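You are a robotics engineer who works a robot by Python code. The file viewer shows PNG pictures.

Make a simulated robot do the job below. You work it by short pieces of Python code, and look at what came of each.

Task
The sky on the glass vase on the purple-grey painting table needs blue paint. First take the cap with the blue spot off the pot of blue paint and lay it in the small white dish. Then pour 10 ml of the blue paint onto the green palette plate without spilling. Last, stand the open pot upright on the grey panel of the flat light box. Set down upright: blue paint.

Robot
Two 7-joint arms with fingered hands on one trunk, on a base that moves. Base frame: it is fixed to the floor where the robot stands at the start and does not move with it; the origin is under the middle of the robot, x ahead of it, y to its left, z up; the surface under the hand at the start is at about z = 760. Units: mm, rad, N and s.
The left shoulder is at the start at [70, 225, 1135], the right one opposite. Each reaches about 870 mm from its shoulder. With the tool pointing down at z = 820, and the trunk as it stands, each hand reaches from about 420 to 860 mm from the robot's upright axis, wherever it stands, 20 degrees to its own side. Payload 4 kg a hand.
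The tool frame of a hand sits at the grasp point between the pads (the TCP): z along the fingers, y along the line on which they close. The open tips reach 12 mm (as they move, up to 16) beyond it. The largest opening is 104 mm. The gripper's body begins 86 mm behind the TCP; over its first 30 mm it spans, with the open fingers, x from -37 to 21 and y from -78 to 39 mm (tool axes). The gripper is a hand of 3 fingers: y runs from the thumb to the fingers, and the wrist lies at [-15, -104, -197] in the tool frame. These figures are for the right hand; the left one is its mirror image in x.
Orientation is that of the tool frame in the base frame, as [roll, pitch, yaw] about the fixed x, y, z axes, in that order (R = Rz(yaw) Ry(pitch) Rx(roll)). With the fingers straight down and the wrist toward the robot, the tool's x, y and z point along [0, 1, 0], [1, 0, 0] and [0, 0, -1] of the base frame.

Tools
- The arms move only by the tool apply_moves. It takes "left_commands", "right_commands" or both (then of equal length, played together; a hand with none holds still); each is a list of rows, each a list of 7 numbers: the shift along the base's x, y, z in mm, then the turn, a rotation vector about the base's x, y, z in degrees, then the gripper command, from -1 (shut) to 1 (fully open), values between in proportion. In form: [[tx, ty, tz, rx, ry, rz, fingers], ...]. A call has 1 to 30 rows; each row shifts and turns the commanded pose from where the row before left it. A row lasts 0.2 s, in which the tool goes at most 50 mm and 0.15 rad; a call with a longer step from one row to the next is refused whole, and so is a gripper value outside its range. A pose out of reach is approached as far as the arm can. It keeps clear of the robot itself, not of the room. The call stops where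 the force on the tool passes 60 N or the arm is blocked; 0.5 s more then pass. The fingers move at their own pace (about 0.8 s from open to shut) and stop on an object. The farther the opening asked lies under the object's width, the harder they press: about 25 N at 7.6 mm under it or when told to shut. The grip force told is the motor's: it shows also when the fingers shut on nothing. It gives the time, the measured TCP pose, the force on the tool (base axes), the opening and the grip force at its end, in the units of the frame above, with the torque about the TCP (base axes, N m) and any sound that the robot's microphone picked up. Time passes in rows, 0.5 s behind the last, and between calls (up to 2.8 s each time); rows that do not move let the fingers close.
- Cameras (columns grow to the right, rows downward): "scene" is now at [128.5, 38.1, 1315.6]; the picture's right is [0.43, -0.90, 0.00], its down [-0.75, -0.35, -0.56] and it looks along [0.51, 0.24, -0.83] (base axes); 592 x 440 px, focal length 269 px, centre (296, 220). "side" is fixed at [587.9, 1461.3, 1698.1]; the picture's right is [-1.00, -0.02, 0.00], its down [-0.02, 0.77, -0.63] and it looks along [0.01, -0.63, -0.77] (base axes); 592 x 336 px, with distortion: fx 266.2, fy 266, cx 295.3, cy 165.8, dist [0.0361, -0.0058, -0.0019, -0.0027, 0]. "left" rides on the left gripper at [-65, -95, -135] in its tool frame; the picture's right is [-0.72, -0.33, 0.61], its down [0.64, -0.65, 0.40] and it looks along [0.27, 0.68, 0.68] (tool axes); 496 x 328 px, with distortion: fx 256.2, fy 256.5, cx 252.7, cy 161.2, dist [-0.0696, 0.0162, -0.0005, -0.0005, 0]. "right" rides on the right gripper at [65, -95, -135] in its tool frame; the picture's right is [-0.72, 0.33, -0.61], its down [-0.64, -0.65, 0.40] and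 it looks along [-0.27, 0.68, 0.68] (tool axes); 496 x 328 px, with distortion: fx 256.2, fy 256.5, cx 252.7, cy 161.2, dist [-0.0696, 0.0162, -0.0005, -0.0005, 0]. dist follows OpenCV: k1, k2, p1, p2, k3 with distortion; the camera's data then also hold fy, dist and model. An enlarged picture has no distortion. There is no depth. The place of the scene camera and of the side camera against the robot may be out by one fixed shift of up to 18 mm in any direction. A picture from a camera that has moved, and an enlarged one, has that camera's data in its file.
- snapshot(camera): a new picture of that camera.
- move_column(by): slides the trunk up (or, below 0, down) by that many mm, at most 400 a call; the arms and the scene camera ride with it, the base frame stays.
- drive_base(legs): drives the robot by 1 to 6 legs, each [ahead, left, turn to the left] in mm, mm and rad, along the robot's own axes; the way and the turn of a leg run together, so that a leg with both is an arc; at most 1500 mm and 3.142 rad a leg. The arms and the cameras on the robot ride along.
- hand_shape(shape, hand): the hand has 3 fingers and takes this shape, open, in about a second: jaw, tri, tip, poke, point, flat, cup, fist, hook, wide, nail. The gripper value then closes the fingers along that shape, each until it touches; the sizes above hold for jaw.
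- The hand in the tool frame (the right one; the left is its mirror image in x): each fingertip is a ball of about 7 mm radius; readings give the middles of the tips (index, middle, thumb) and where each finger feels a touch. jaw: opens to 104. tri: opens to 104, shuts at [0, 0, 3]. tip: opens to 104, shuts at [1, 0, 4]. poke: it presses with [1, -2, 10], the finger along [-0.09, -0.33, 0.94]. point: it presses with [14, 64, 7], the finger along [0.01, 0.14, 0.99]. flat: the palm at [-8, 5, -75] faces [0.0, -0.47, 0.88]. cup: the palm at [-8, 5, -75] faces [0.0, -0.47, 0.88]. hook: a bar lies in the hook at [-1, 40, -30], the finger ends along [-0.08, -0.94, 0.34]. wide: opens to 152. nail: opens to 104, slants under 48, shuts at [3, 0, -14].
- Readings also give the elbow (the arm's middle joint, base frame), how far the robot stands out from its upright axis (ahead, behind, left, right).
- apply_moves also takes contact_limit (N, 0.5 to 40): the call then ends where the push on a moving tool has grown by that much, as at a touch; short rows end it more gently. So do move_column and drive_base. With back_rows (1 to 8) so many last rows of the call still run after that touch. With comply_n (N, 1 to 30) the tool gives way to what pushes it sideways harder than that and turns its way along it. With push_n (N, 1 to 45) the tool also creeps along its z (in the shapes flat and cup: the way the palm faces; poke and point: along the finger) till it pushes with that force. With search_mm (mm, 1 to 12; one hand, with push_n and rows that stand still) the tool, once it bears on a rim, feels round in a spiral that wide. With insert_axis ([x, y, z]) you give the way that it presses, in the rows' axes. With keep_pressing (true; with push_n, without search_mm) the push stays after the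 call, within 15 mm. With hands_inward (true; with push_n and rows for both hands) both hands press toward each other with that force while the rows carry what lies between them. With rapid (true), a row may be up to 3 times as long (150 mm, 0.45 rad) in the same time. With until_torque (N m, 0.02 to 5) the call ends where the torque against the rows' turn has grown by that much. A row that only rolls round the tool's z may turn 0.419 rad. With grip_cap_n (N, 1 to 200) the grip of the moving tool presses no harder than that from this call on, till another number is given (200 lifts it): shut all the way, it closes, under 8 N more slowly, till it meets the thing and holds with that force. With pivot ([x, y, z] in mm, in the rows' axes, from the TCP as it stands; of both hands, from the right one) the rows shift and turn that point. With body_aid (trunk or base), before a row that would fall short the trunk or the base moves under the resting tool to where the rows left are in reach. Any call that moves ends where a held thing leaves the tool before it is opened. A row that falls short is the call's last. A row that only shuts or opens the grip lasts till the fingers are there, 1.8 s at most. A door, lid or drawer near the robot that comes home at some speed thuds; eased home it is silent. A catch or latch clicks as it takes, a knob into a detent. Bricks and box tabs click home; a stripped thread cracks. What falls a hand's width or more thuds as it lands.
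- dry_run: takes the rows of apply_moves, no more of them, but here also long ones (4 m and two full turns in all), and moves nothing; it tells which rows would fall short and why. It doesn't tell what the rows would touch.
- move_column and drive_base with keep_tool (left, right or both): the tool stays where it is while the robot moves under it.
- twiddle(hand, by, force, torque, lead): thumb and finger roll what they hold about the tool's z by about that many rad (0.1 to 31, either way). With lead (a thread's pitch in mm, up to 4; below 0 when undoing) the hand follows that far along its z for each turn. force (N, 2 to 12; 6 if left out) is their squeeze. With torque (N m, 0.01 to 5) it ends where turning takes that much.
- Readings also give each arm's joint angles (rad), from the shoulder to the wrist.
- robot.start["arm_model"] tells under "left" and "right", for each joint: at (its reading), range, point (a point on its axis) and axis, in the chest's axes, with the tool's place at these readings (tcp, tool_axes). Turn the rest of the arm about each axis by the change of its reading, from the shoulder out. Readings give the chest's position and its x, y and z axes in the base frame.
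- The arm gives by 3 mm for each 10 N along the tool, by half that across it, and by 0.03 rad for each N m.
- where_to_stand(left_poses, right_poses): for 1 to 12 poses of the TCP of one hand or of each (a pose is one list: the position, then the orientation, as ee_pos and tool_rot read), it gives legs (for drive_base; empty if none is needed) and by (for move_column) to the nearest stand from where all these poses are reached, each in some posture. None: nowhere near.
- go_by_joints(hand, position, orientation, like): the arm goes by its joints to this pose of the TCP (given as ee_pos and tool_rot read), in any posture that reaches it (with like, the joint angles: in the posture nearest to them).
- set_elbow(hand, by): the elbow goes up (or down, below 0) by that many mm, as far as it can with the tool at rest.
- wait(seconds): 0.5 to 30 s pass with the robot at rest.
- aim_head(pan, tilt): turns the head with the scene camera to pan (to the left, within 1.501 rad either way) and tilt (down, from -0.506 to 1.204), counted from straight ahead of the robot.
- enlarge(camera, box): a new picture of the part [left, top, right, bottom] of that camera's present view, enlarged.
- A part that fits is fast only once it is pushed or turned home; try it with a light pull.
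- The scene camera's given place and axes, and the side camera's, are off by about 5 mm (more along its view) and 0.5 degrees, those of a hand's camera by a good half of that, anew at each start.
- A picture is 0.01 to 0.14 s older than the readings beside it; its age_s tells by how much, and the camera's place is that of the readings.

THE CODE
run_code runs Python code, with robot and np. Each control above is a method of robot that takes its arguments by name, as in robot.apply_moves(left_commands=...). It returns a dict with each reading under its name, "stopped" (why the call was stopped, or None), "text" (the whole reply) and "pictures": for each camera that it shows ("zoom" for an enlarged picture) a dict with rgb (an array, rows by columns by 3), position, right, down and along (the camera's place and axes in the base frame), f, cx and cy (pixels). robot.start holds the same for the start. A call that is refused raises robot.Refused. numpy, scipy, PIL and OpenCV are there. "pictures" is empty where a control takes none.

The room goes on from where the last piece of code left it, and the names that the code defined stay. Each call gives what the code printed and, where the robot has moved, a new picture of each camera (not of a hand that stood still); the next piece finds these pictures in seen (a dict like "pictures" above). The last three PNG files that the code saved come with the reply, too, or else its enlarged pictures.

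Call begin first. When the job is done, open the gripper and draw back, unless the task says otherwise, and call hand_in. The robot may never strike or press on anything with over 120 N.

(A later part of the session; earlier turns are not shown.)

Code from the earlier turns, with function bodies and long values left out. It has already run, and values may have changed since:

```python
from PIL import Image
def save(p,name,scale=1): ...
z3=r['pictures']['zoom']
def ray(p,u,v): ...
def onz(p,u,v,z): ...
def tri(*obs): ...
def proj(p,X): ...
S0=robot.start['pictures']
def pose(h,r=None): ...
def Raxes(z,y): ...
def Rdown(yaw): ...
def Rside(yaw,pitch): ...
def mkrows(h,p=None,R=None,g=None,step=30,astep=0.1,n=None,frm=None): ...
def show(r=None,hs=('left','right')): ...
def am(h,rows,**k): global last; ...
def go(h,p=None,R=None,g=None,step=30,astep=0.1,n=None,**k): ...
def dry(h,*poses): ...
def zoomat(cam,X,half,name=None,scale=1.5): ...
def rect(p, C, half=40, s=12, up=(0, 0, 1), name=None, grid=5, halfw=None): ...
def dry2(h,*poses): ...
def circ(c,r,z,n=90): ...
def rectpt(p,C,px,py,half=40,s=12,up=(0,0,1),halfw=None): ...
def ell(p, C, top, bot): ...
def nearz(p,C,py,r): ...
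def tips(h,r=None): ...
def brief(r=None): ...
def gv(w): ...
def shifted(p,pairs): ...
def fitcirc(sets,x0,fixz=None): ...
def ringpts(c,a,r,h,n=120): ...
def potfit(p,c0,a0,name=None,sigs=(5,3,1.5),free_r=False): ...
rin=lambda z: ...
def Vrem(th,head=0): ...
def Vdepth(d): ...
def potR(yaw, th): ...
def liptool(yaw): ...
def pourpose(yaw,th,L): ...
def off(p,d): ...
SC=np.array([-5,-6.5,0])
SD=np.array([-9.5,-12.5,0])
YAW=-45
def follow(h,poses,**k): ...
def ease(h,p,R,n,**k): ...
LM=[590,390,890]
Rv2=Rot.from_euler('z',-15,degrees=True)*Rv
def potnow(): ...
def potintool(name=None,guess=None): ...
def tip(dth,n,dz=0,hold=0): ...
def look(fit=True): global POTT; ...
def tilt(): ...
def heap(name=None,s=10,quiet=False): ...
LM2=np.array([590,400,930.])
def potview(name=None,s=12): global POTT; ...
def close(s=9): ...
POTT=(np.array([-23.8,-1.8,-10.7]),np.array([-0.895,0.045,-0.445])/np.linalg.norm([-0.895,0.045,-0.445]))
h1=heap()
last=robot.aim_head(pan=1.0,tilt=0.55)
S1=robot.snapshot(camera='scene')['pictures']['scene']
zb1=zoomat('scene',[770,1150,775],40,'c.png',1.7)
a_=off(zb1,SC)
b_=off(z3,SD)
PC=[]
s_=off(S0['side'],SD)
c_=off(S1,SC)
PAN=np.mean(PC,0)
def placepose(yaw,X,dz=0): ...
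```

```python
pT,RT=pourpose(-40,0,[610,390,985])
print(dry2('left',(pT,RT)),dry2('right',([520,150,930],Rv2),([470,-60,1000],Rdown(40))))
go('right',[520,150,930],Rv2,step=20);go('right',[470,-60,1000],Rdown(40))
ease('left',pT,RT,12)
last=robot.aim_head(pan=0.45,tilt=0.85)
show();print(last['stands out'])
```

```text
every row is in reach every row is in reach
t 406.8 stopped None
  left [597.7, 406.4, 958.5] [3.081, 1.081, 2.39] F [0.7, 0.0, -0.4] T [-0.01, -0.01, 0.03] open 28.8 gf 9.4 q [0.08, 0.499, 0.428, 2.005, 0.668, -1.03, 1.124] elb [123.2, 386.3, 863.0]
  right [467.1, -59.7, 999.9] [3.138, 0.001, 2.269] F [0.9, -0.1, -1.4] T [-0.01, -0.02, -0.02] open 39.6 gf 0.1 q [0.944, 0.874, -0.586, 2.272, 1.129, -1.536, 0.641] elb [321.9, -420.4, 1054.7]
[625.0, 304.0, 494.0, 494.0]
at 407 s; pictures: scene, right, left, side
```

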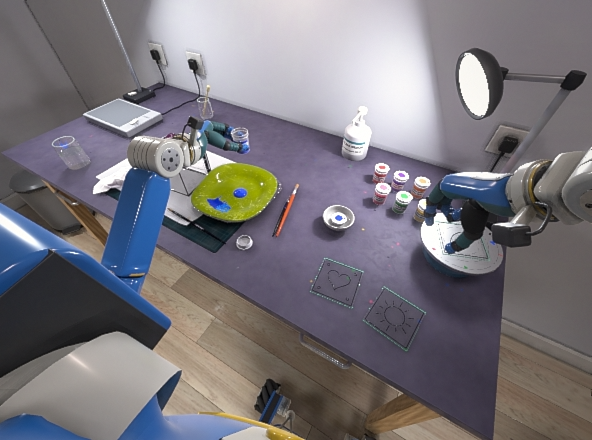

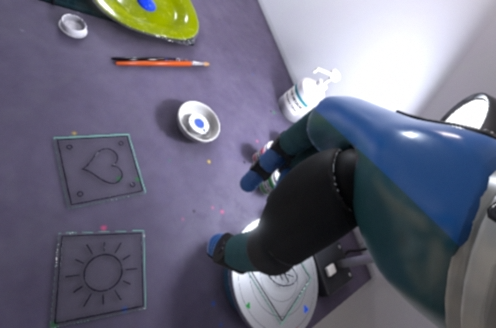

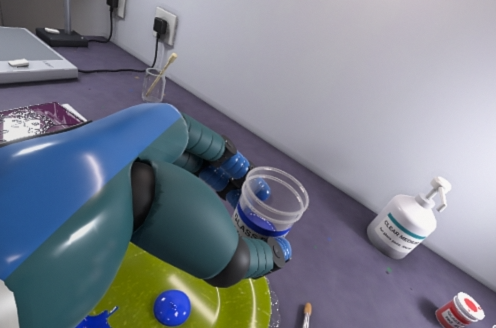

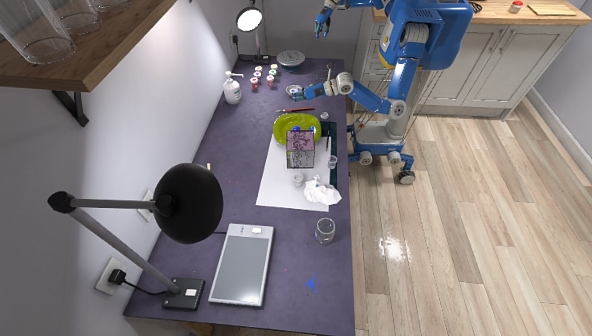

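```python
last=robot.drive_base(legs=[[10,420,0]]);print(last['stopped'],last['robot x, y, heading']);brief()
```

```text
None [7.7, 422.1, 0.001]
left [607.0, 827.6, 957.3] F [-0.2, -0.3, 0.2] T [-0.03, -0.01, -0.03] open 28.8 gf 9.7 touch [[-5.9, 16.5, 1.9], [11.5, 16.5, 5.3], [-0.2, -19.2, 1.8]]
right [479.2, 361.2, 1001.4] F [0.3, -0.4, 0.1] T [-0.01, -0.01, 0.04] open 39.6 gf 0.0 touch None
at 410 s; pictures: scene, right, left, side
```

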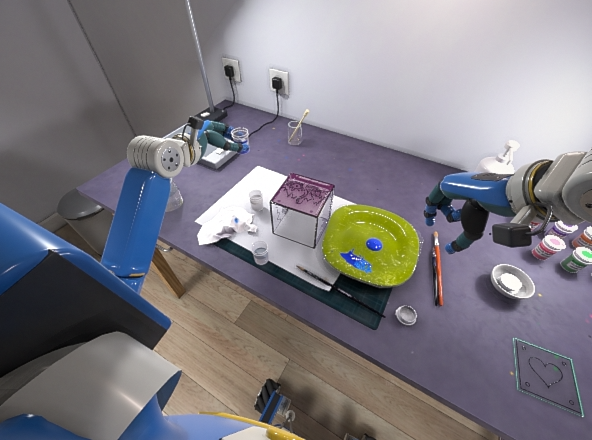

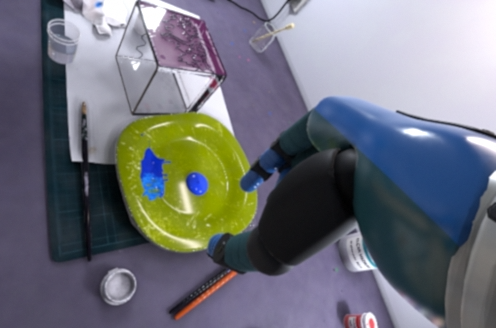

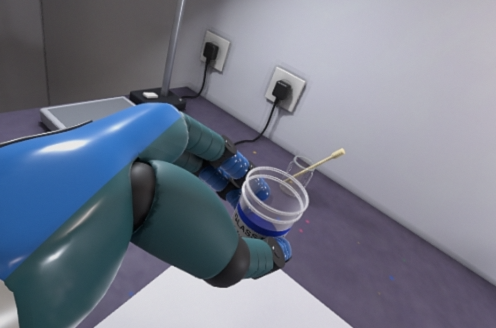

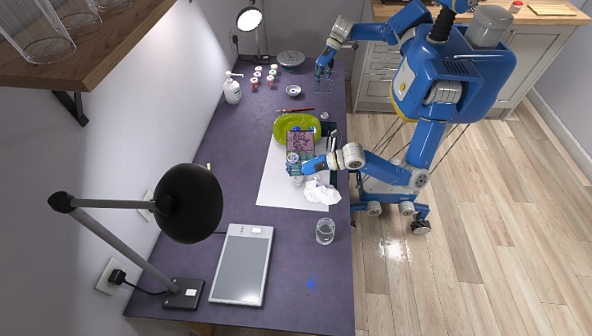

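```python
print('leg foot',onz(off(seen['scene'],SC),182,293,0))
zz=zoomat('right',[598,440,772],28,'a.png',1.5)
last=robot.drive_base(legs=[[25,390,0]]);print(last['stopped'],last['robot x, y, heading']);brief()
zb2=zoomat('scene',PAN-SC,55,'b.png',1.7)
```

```text
leg foot [ 461.07 1278.14    0.  ]
None [34.2, 809.9, 0.003]
left [629.8, 1220.5, 958.2] F [-0.5, 0.0, 0.3] T [-0.04, 0.0, 0.0] open 28.8 gf 8.6 touch [[-5.8, 15.4, 2.4], [11.3, 16.4, 3.9], [0.7, -18.9, 2.0]]
right [502.9, 752.8, 1000.2] F [-0.4, 0.3, 0.6] T [0.0, 0.0, 0.0] open 39.6 gf 0.0 touch None
at 414 s; pictures: scene, right, left, side, a.png, b.png
```

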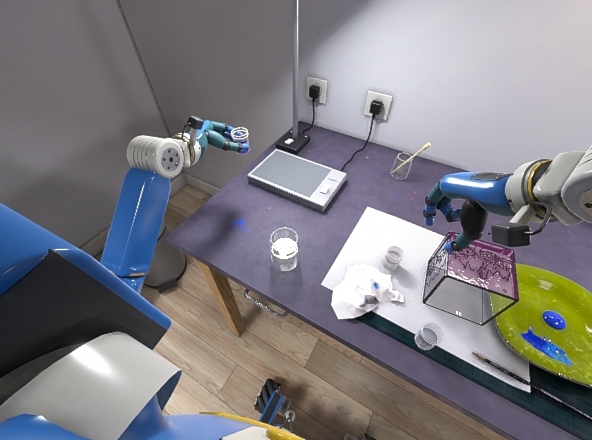

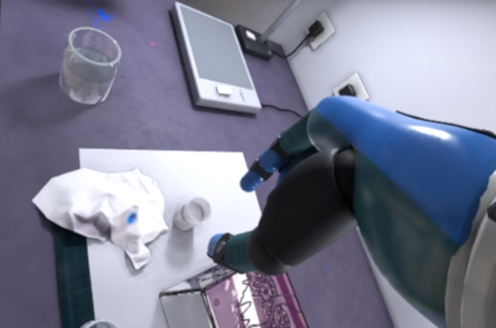

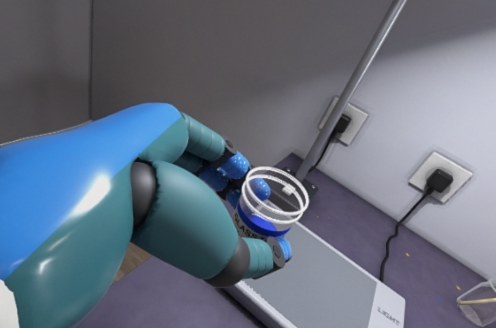

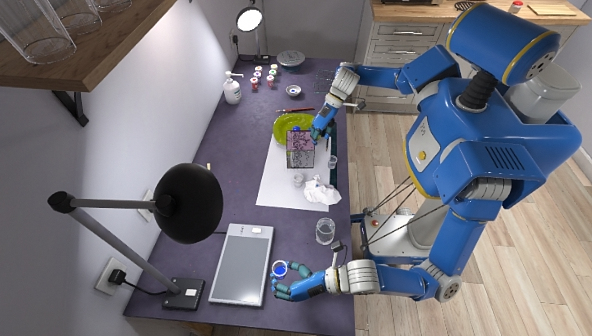

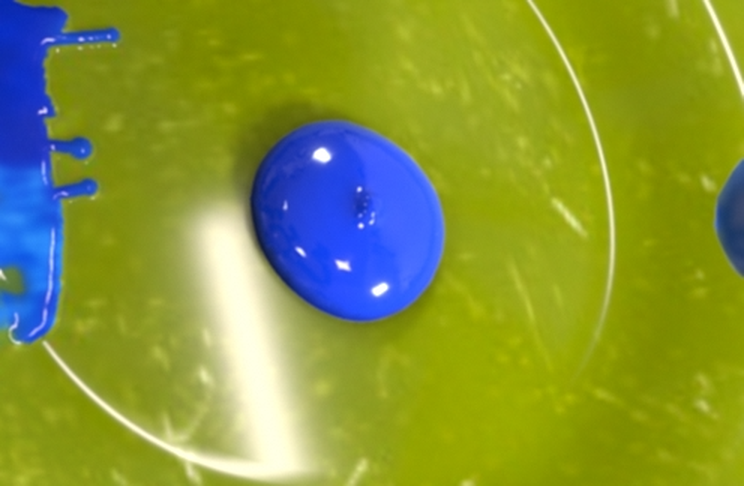

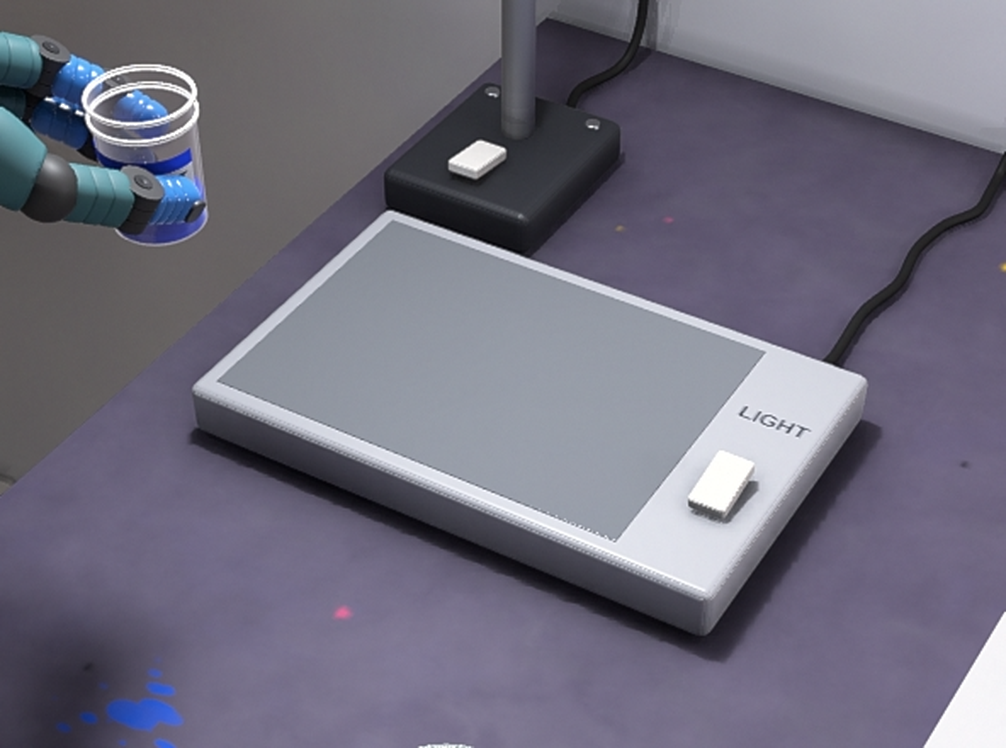

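```python
zr8=zoomat('right',PAN,65)
a_=off(zb2,SC)
PC2=[tri((a_,u[0]/1.7,u[1]/1.7),(b_,*v))[0] for u,v in [((766,352),(202,146)),((617,541),(293,155)),((219,381),(270,296)),((393,218),(166,285))]]
print(np.mean(PC2,0))
P,s,pl=potintool();print(P,s)
if s>17: POTT=P
X=np.array([760,1145,786.3])
print(dry2('left',placepose(-40,X,110),placepose(-40,X,40),placepose(-40,X,-5)))
ease('left',*placepose(-40,X,110),12)
ease('left',*placepose(-40,X,40),8)
last=robot.wait(seconds=1.5)
P,s,pl=potintool('b.png');print(P,s)
if s>17: POTT=P
c,a=potnow();print(c,np.degrees(a[:2]));show(hs=['left'])
zz=zoomat('scene',X+[0,0,40]-SC,40,'a.png',1.6)
zz=zoomat('right',X+[0,0,50],30,'c.png',1.6)
```

```text
[ 760.75 1147.84  792.75]
(array([-21.69,  -1.57, -10.  ]), array([-0.87,  0.03, -0.49])) 24.99285722689137
every row is in reach
(array([-22.02,   3.52,  -3.58]), array([-0.92,  0.17, -0.35])) 19.134696477967843
[ 766.28 1145.46  875.32] [11.14  0.3 ]
t 420.9 stopped None
  left [758.8, 1148.3, 854.2] [3.056, 1.063, 2.367] F [-0.3, 0.4, -0.5] T [-0.03, 0.0, 0.0] open 28.8 gf 9.3 q [0.326, 0.333, 0.199, 1.52, 0.415, -0.7, 1.075] elb [238.9, 1137.4, 858.7]
at 421 s; pictures: scene, right, left, side, b.png, a.png, c.png
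```

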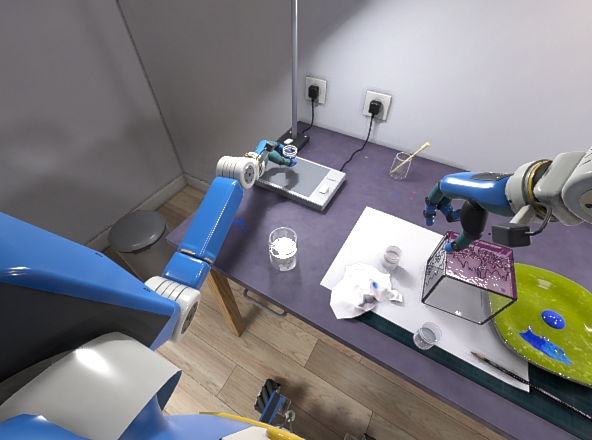

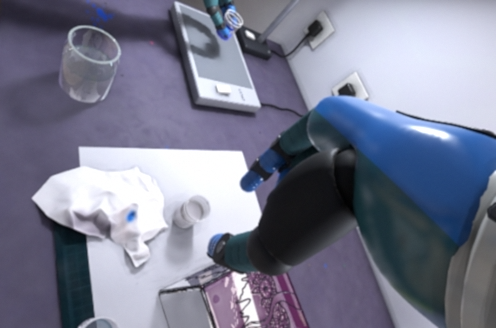

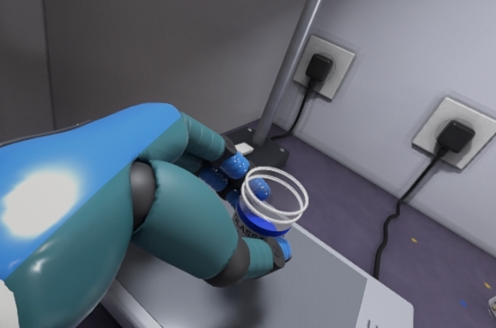

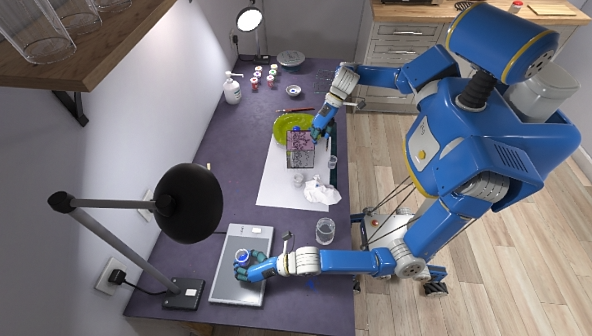

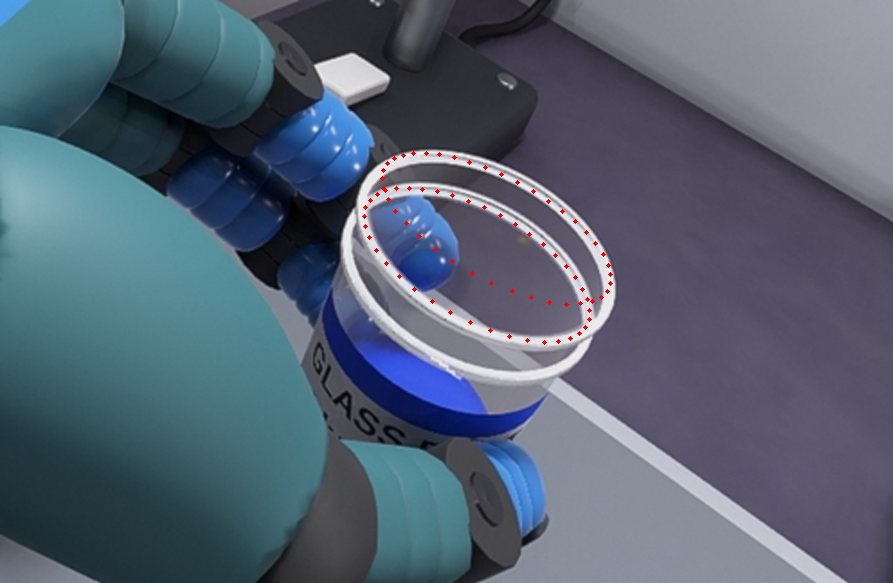

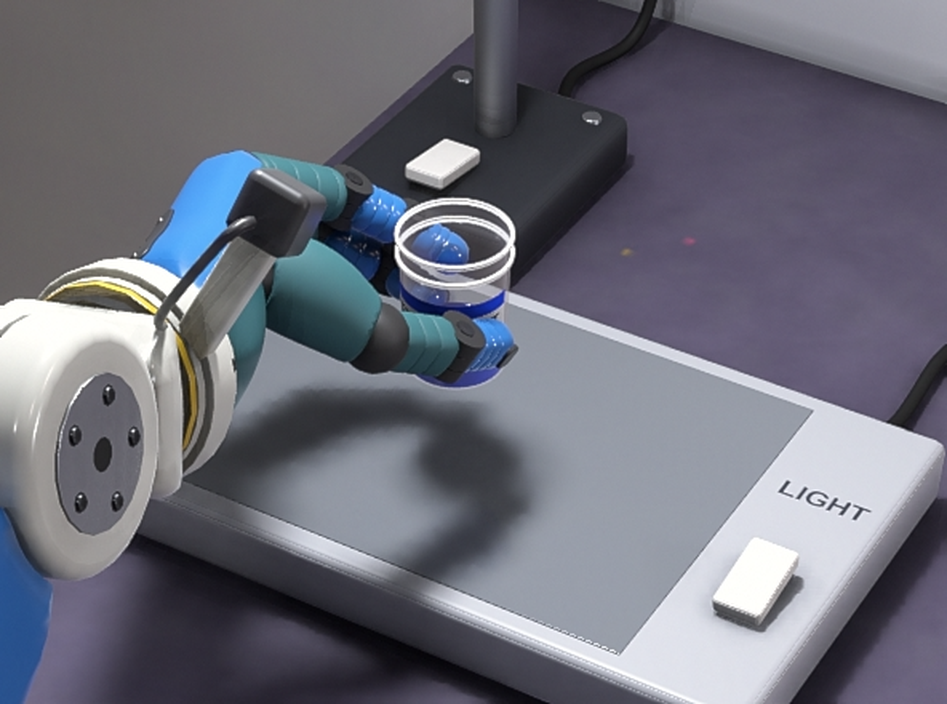

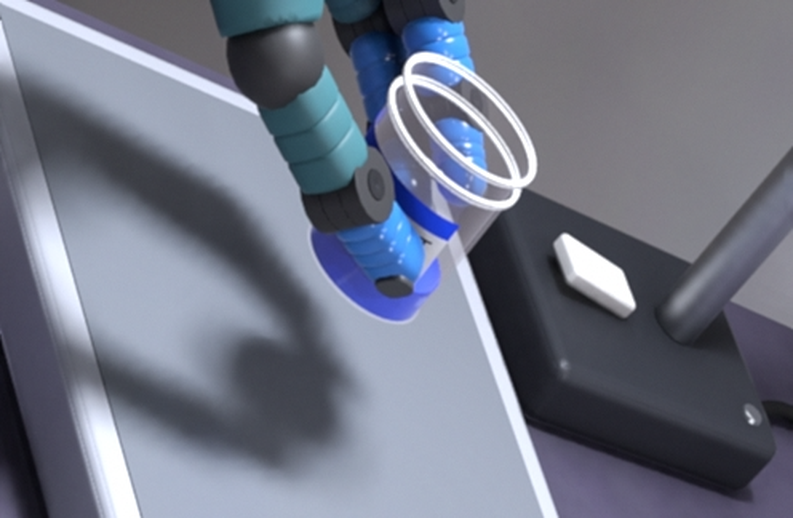

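```python
BASE=(np.array([-21.7,-1.6,-10.0]),np.array([-0.87,0.03,-0.49]))
P,s,pl=potintool('b.png');print(P,s);POTT=P
c,a=potnow();print(c,np.degrees(a[:2]))
assert s>21
p,R=placepose(-40,X,16)
go('left',p,R,step=6,astep=0.02,contact_limit=2)
c,a=potnow();print(c,np.degrees(a[:2]))
am('left',[[0,0,-1.2,0,0,0,-1]]*22,contact_limit=1.5);brief()
am('left',[[0,0,0,0,0,0,-1]]*5);brief()
P,s,pl=potintool();POTT=P;c,a=potnow();print(s,c,np.degrees(a[:2]),'bottom',c-a*51.8)
zz=zoomat('scene',X+[0,0,25]-SC,25,'a.png',1.6)
zz=zoomat('right',X+[0,0,25],24,'c.png',1.6)
```

```text
(array([-21.41,  -2.39,  -9.6 ]), array([-0.88,  0.04, -0.47])) 25.0
[ 758.15 1144.45  877.45] [ 0.55 -0.52]
[ 759.34 1143.97  852.59] [0.53 0.04]
STOPPED stopped in row 17 (left hand): the force on the tool changed by as much as was asked; the commanded pose now lies on the row's line, as far along as the tool got
left [760.4, 1148.2, 813.5] F [1.1, 0.0, -0.1] T [0.0, 0.0, 0.01] open 28.8 gf 9.5 touch [[-5.5, 16.2, 1.8], [12.1, 16.8, 4.6], [0.3, -18.6, 2.1]]
right [502.6, 750.9, 999.7] F [0.0, -0.5, -0.5] T [-0.01, -0.02, 0.02] open 39.6 gf 0.1 touch None
  >> stopped in row 17 (left hand): the force on the tool changed by as much as was asked; the commanded pose now lies on the row's line, as far along as the tool got ["stopped in row 17 (left hand): the force on the tool changed by as much as was asked; the commanded pose now lies on the row's line, as far along as the tool got"]
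left [760.7, 1148.1, 813.8] F [-0.15, -0.02, 0.74] T [0.01, -0.02, 0.03] open 29.5 gf 8.6 touch [[-5.6, 15.8, 1.9], [11.2, 16.7, 5.5], [0.5, -18.5, 1.9]]
right [502.6, 750.8, 999.8] F [0.07, 0.1, -0.1] T [-0.02, 0.01, -0.03] open 39.6 gf 0.1 touch None
24.756686319884594 [ 759.87 1145.69  839.06] [ 2.06 -0.29] bottom [ 758.01 1145.95  787.29]
at 427 s; pictures: scene, left, side, b.png, a.png, c.png
```

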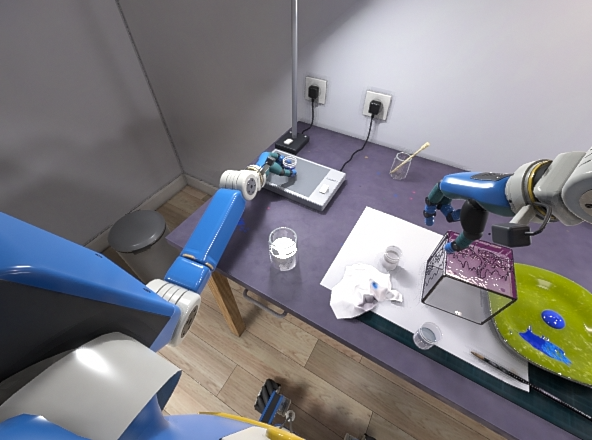

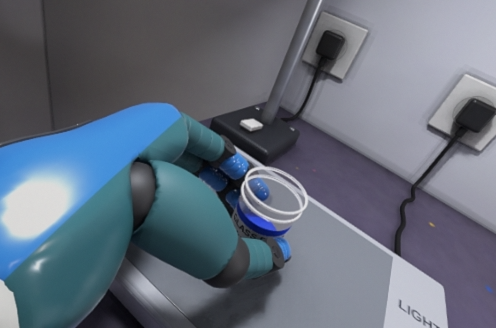

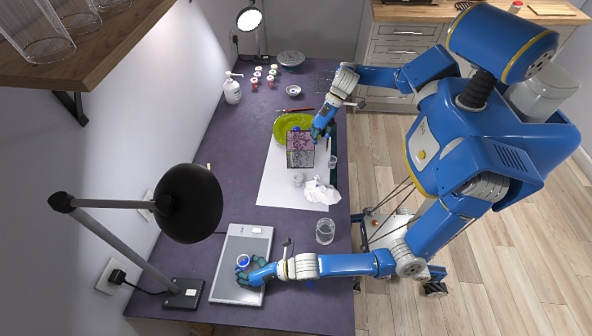

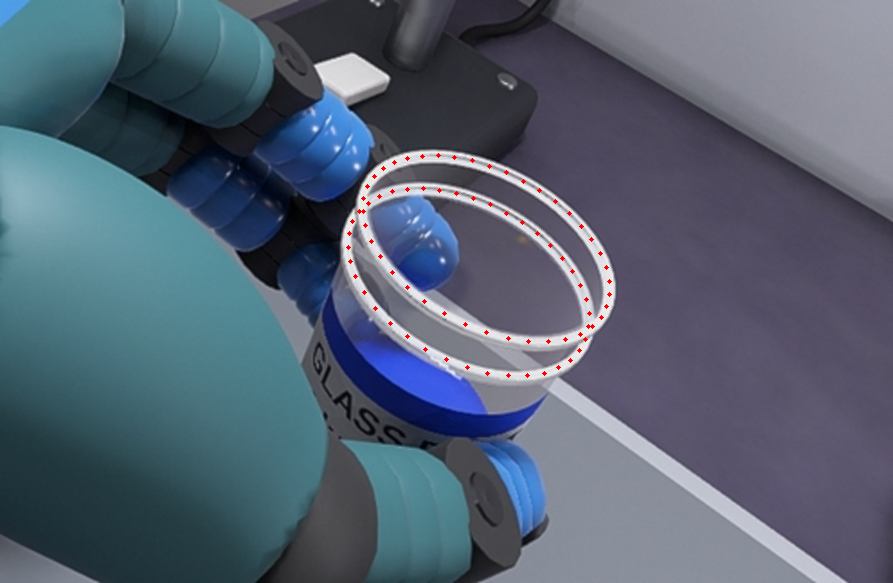

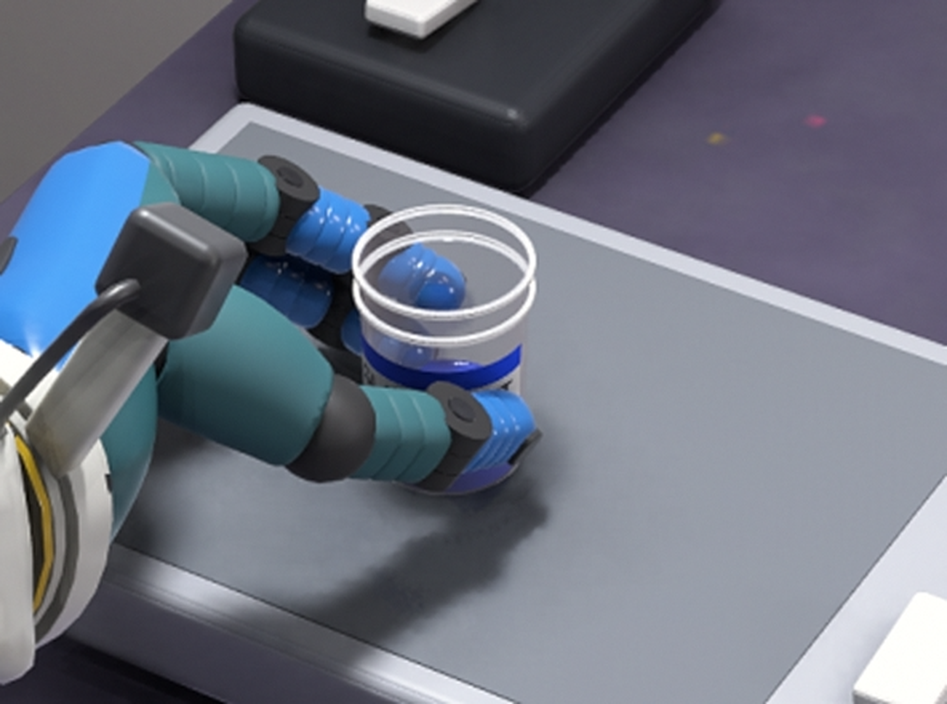

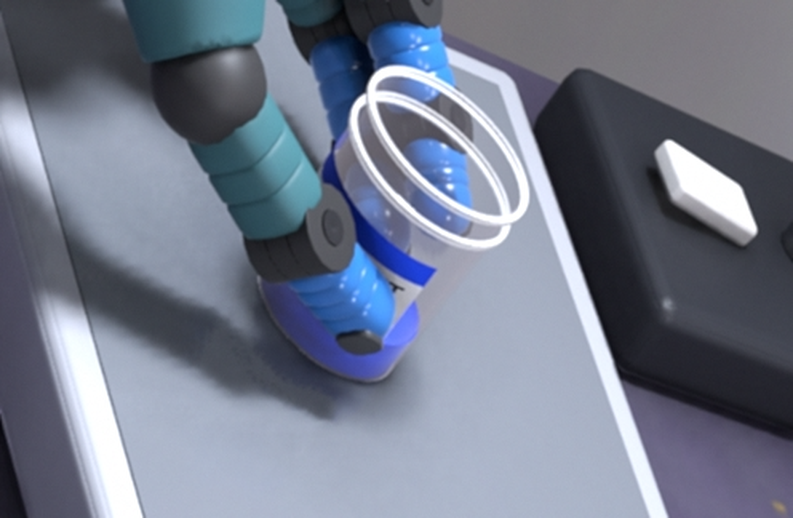

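```python
last=robot.wait(seconds=3);print(last['left_mean force'])
if last['left_mean force'][2]<0.2:
    am('left',[[0,0,-0.5,0,0,0,-1]]*4,contact_limit=1.5);last=robot.wait(seconds=2);print(last['left_mean force'])
assert last['left_mean force'][2]>0.1
am('left',[[0,0,0,0,0,0,-1]]*3,grip_cap_n=4)
am('left',[[0,0,0,0,0,0,gv(38)]]*3+[[0,0,0,0,0,0,gv(46)]]*3+[[0,0,0,0,0,0,gv(58)]]*2+[[0,0,0,0,0,0,gv(72)]]*3);brief()
zz=zoomat('scene',X+[0,0,25]-SC,25,'a.png',1.6)
zz=zoomat('right',X+[0,0,25],24,'c.png',1.6)
```

```text
[0.4, 0.0, 1.47]
left [762.0, 1148.6, 813.0] F [0.0, 0.05, 0.29] T [0.01, -0.03, 0.0] open 73.0 gf 0.1 touch None
right [502.7, 751.0, 999.7] F [0.04, -0.05, -0.02] T [0.0, 0.01, -0.01] open 39.6 gf 0.1 touch None
at 435 s; pictures: scene, left, side, a.png, c.png
```

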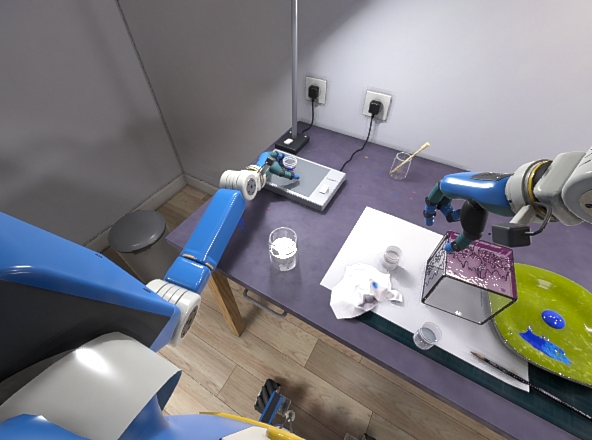

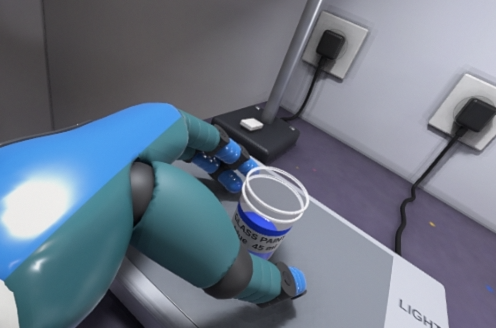

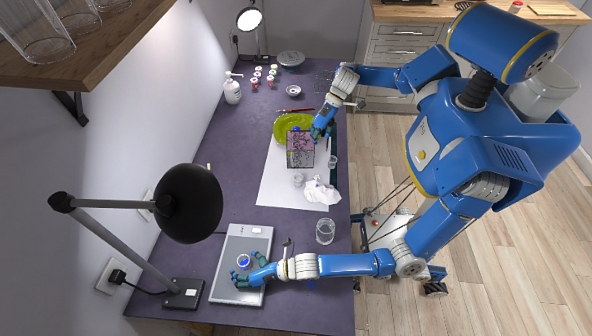

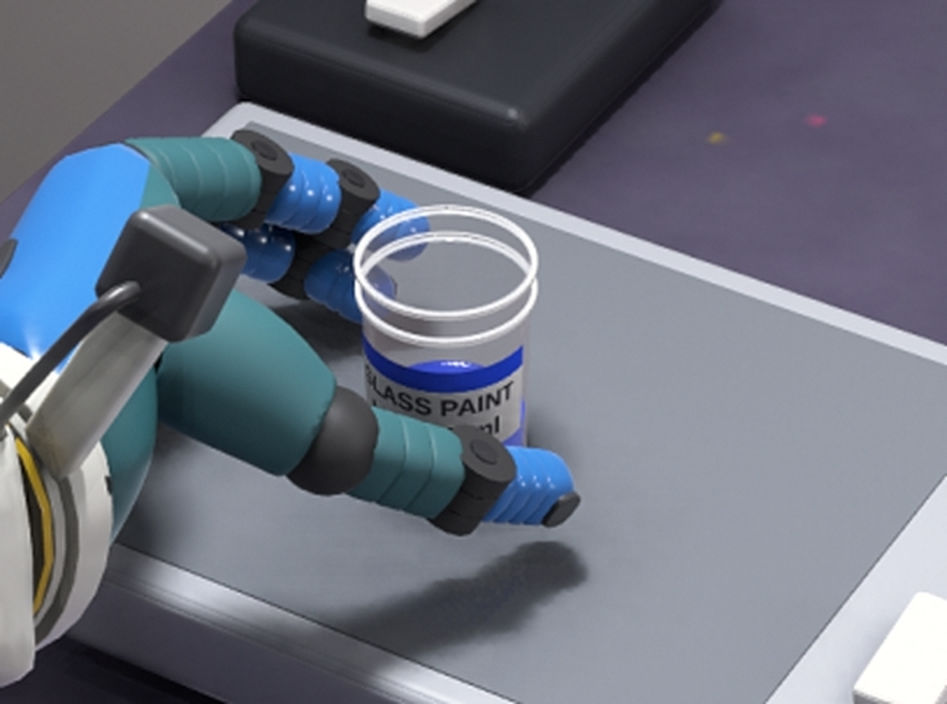

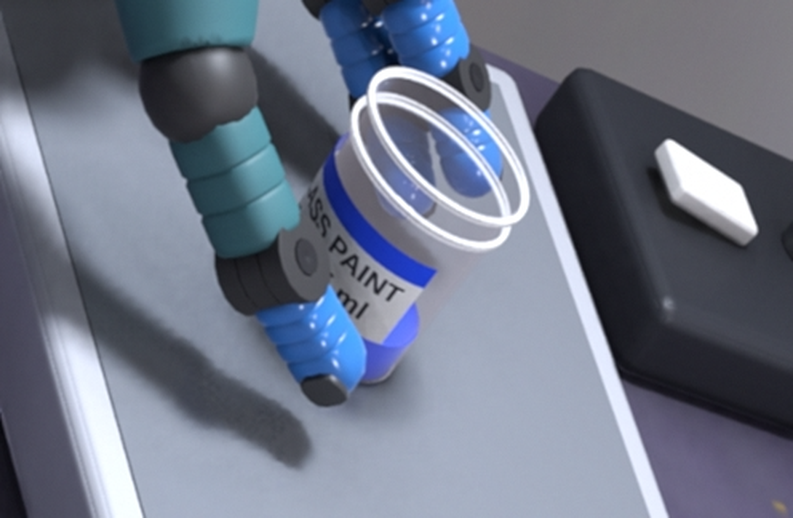

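```python
f40=np.array([np.cos(np.radians(-40)),np.sin(np.radians(-40)),0])
p,R=pose('left')
go('left',p-55*f40+[0,0,30],R,step=8,contact_limit=3)
go('left',[620,1230,980],R,g=1.0,step=20)
am('right',[[0,0,5,0,0,0,1.0]]*4)
last=robot.wait(seconds=3);brief()
zf=zoomat('right',X+[0,0,26],22)
print(potfit(zf,X+[0,0,52],[0,0,1],sigs=(5,3,1.5)))
save(zoomat('scene',X+[0,0,20]-SC,45),'a.png',1.5)
save(robot.enlarge(camera='side',box=[215,55,365,155])['pictures']['zoom'],'b.png',2)
Image.fromarray(rect(zf,X+[0,0,26],half=36,s=8)).save('c.png')
```

```text
left [619.3, 1229.7, 980.5] F [0.15, -0.03, -0.1] T [-0.01, -0.03, 0.0] open 97.3 gf 0.1 touch None
right [501.9, 750.5, 1020.2] F [0.06, 0.0, -0.02] T [0.0, 0.0, -0.01] open 92.5 gf 0.1 touch None
(array([ 761.63, 1150.44,  835.27]), array([-0.61,  0.6 ,  0.51]), np.float64(5.033270904171887), -7.0)
at 447 s; pictures: scene, right, left, side, a.png, b.png, c.png
```

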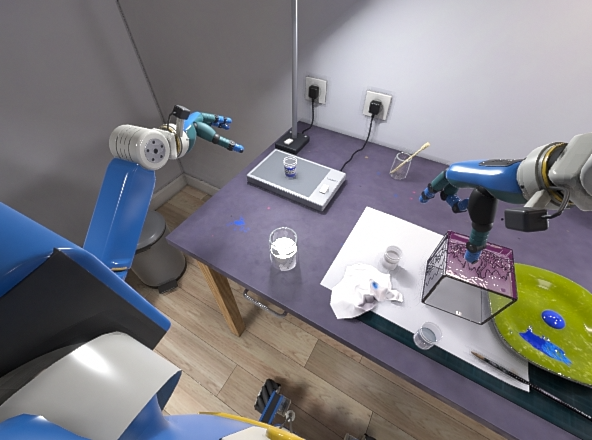

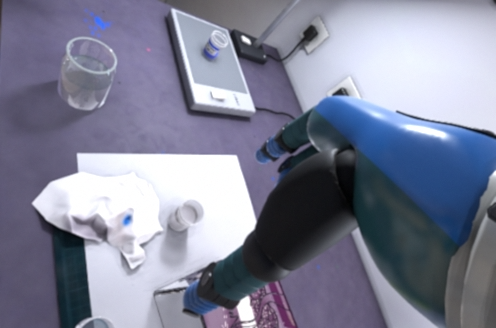

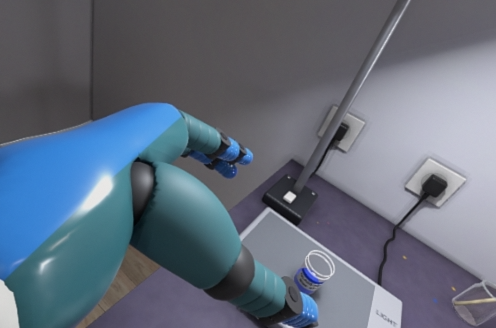

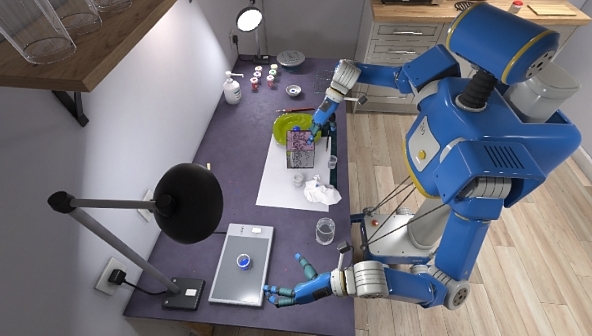

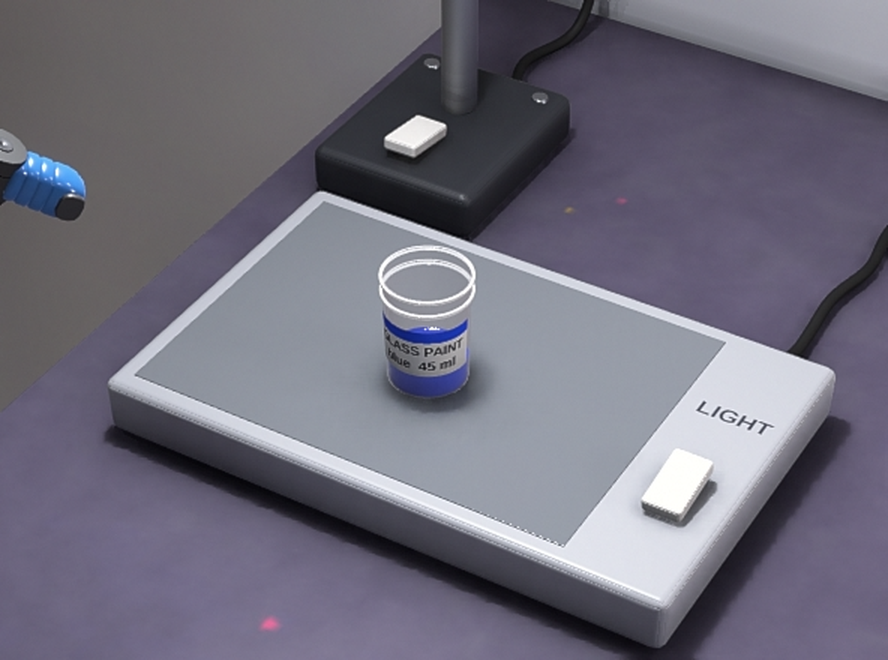

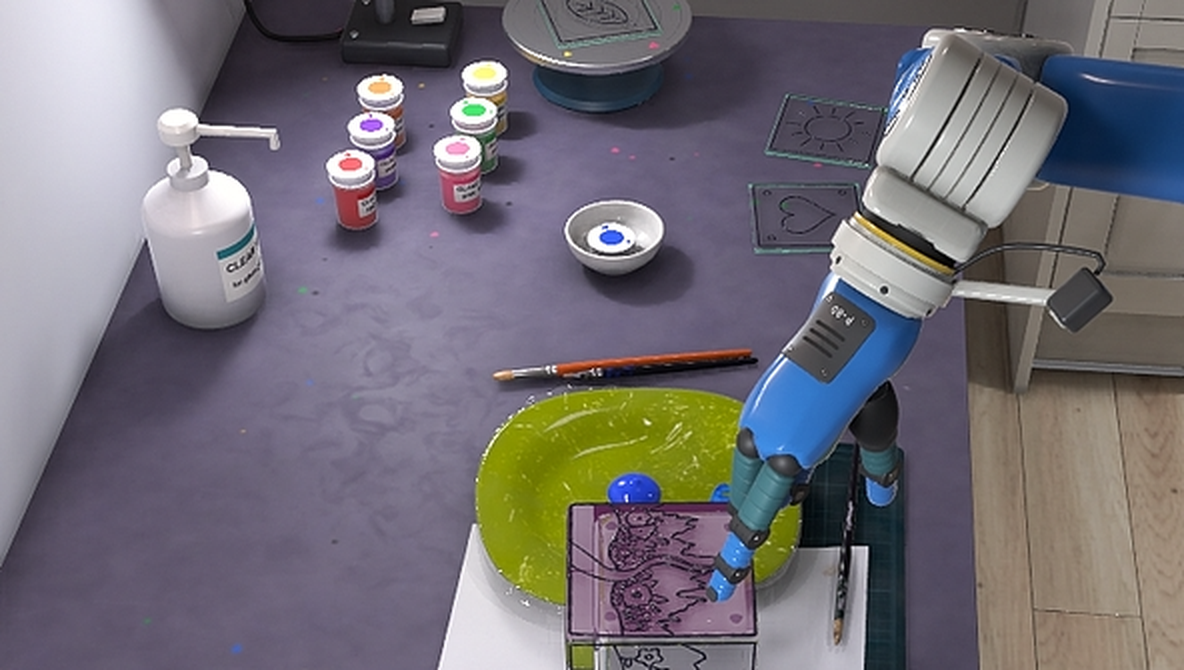

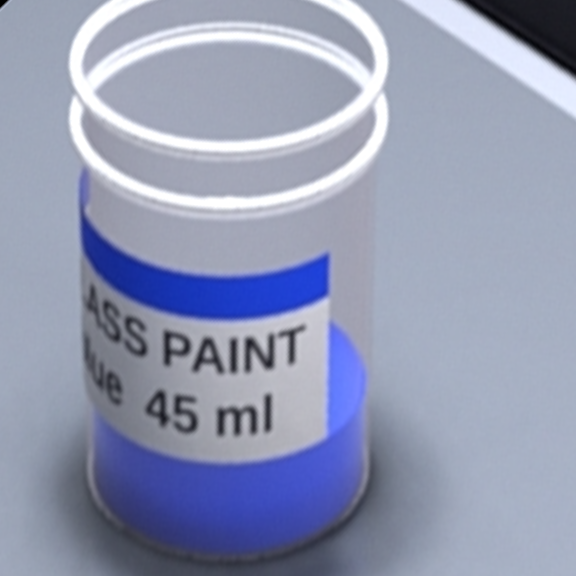

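Request:
hand_in()

```text
Handed in.
```

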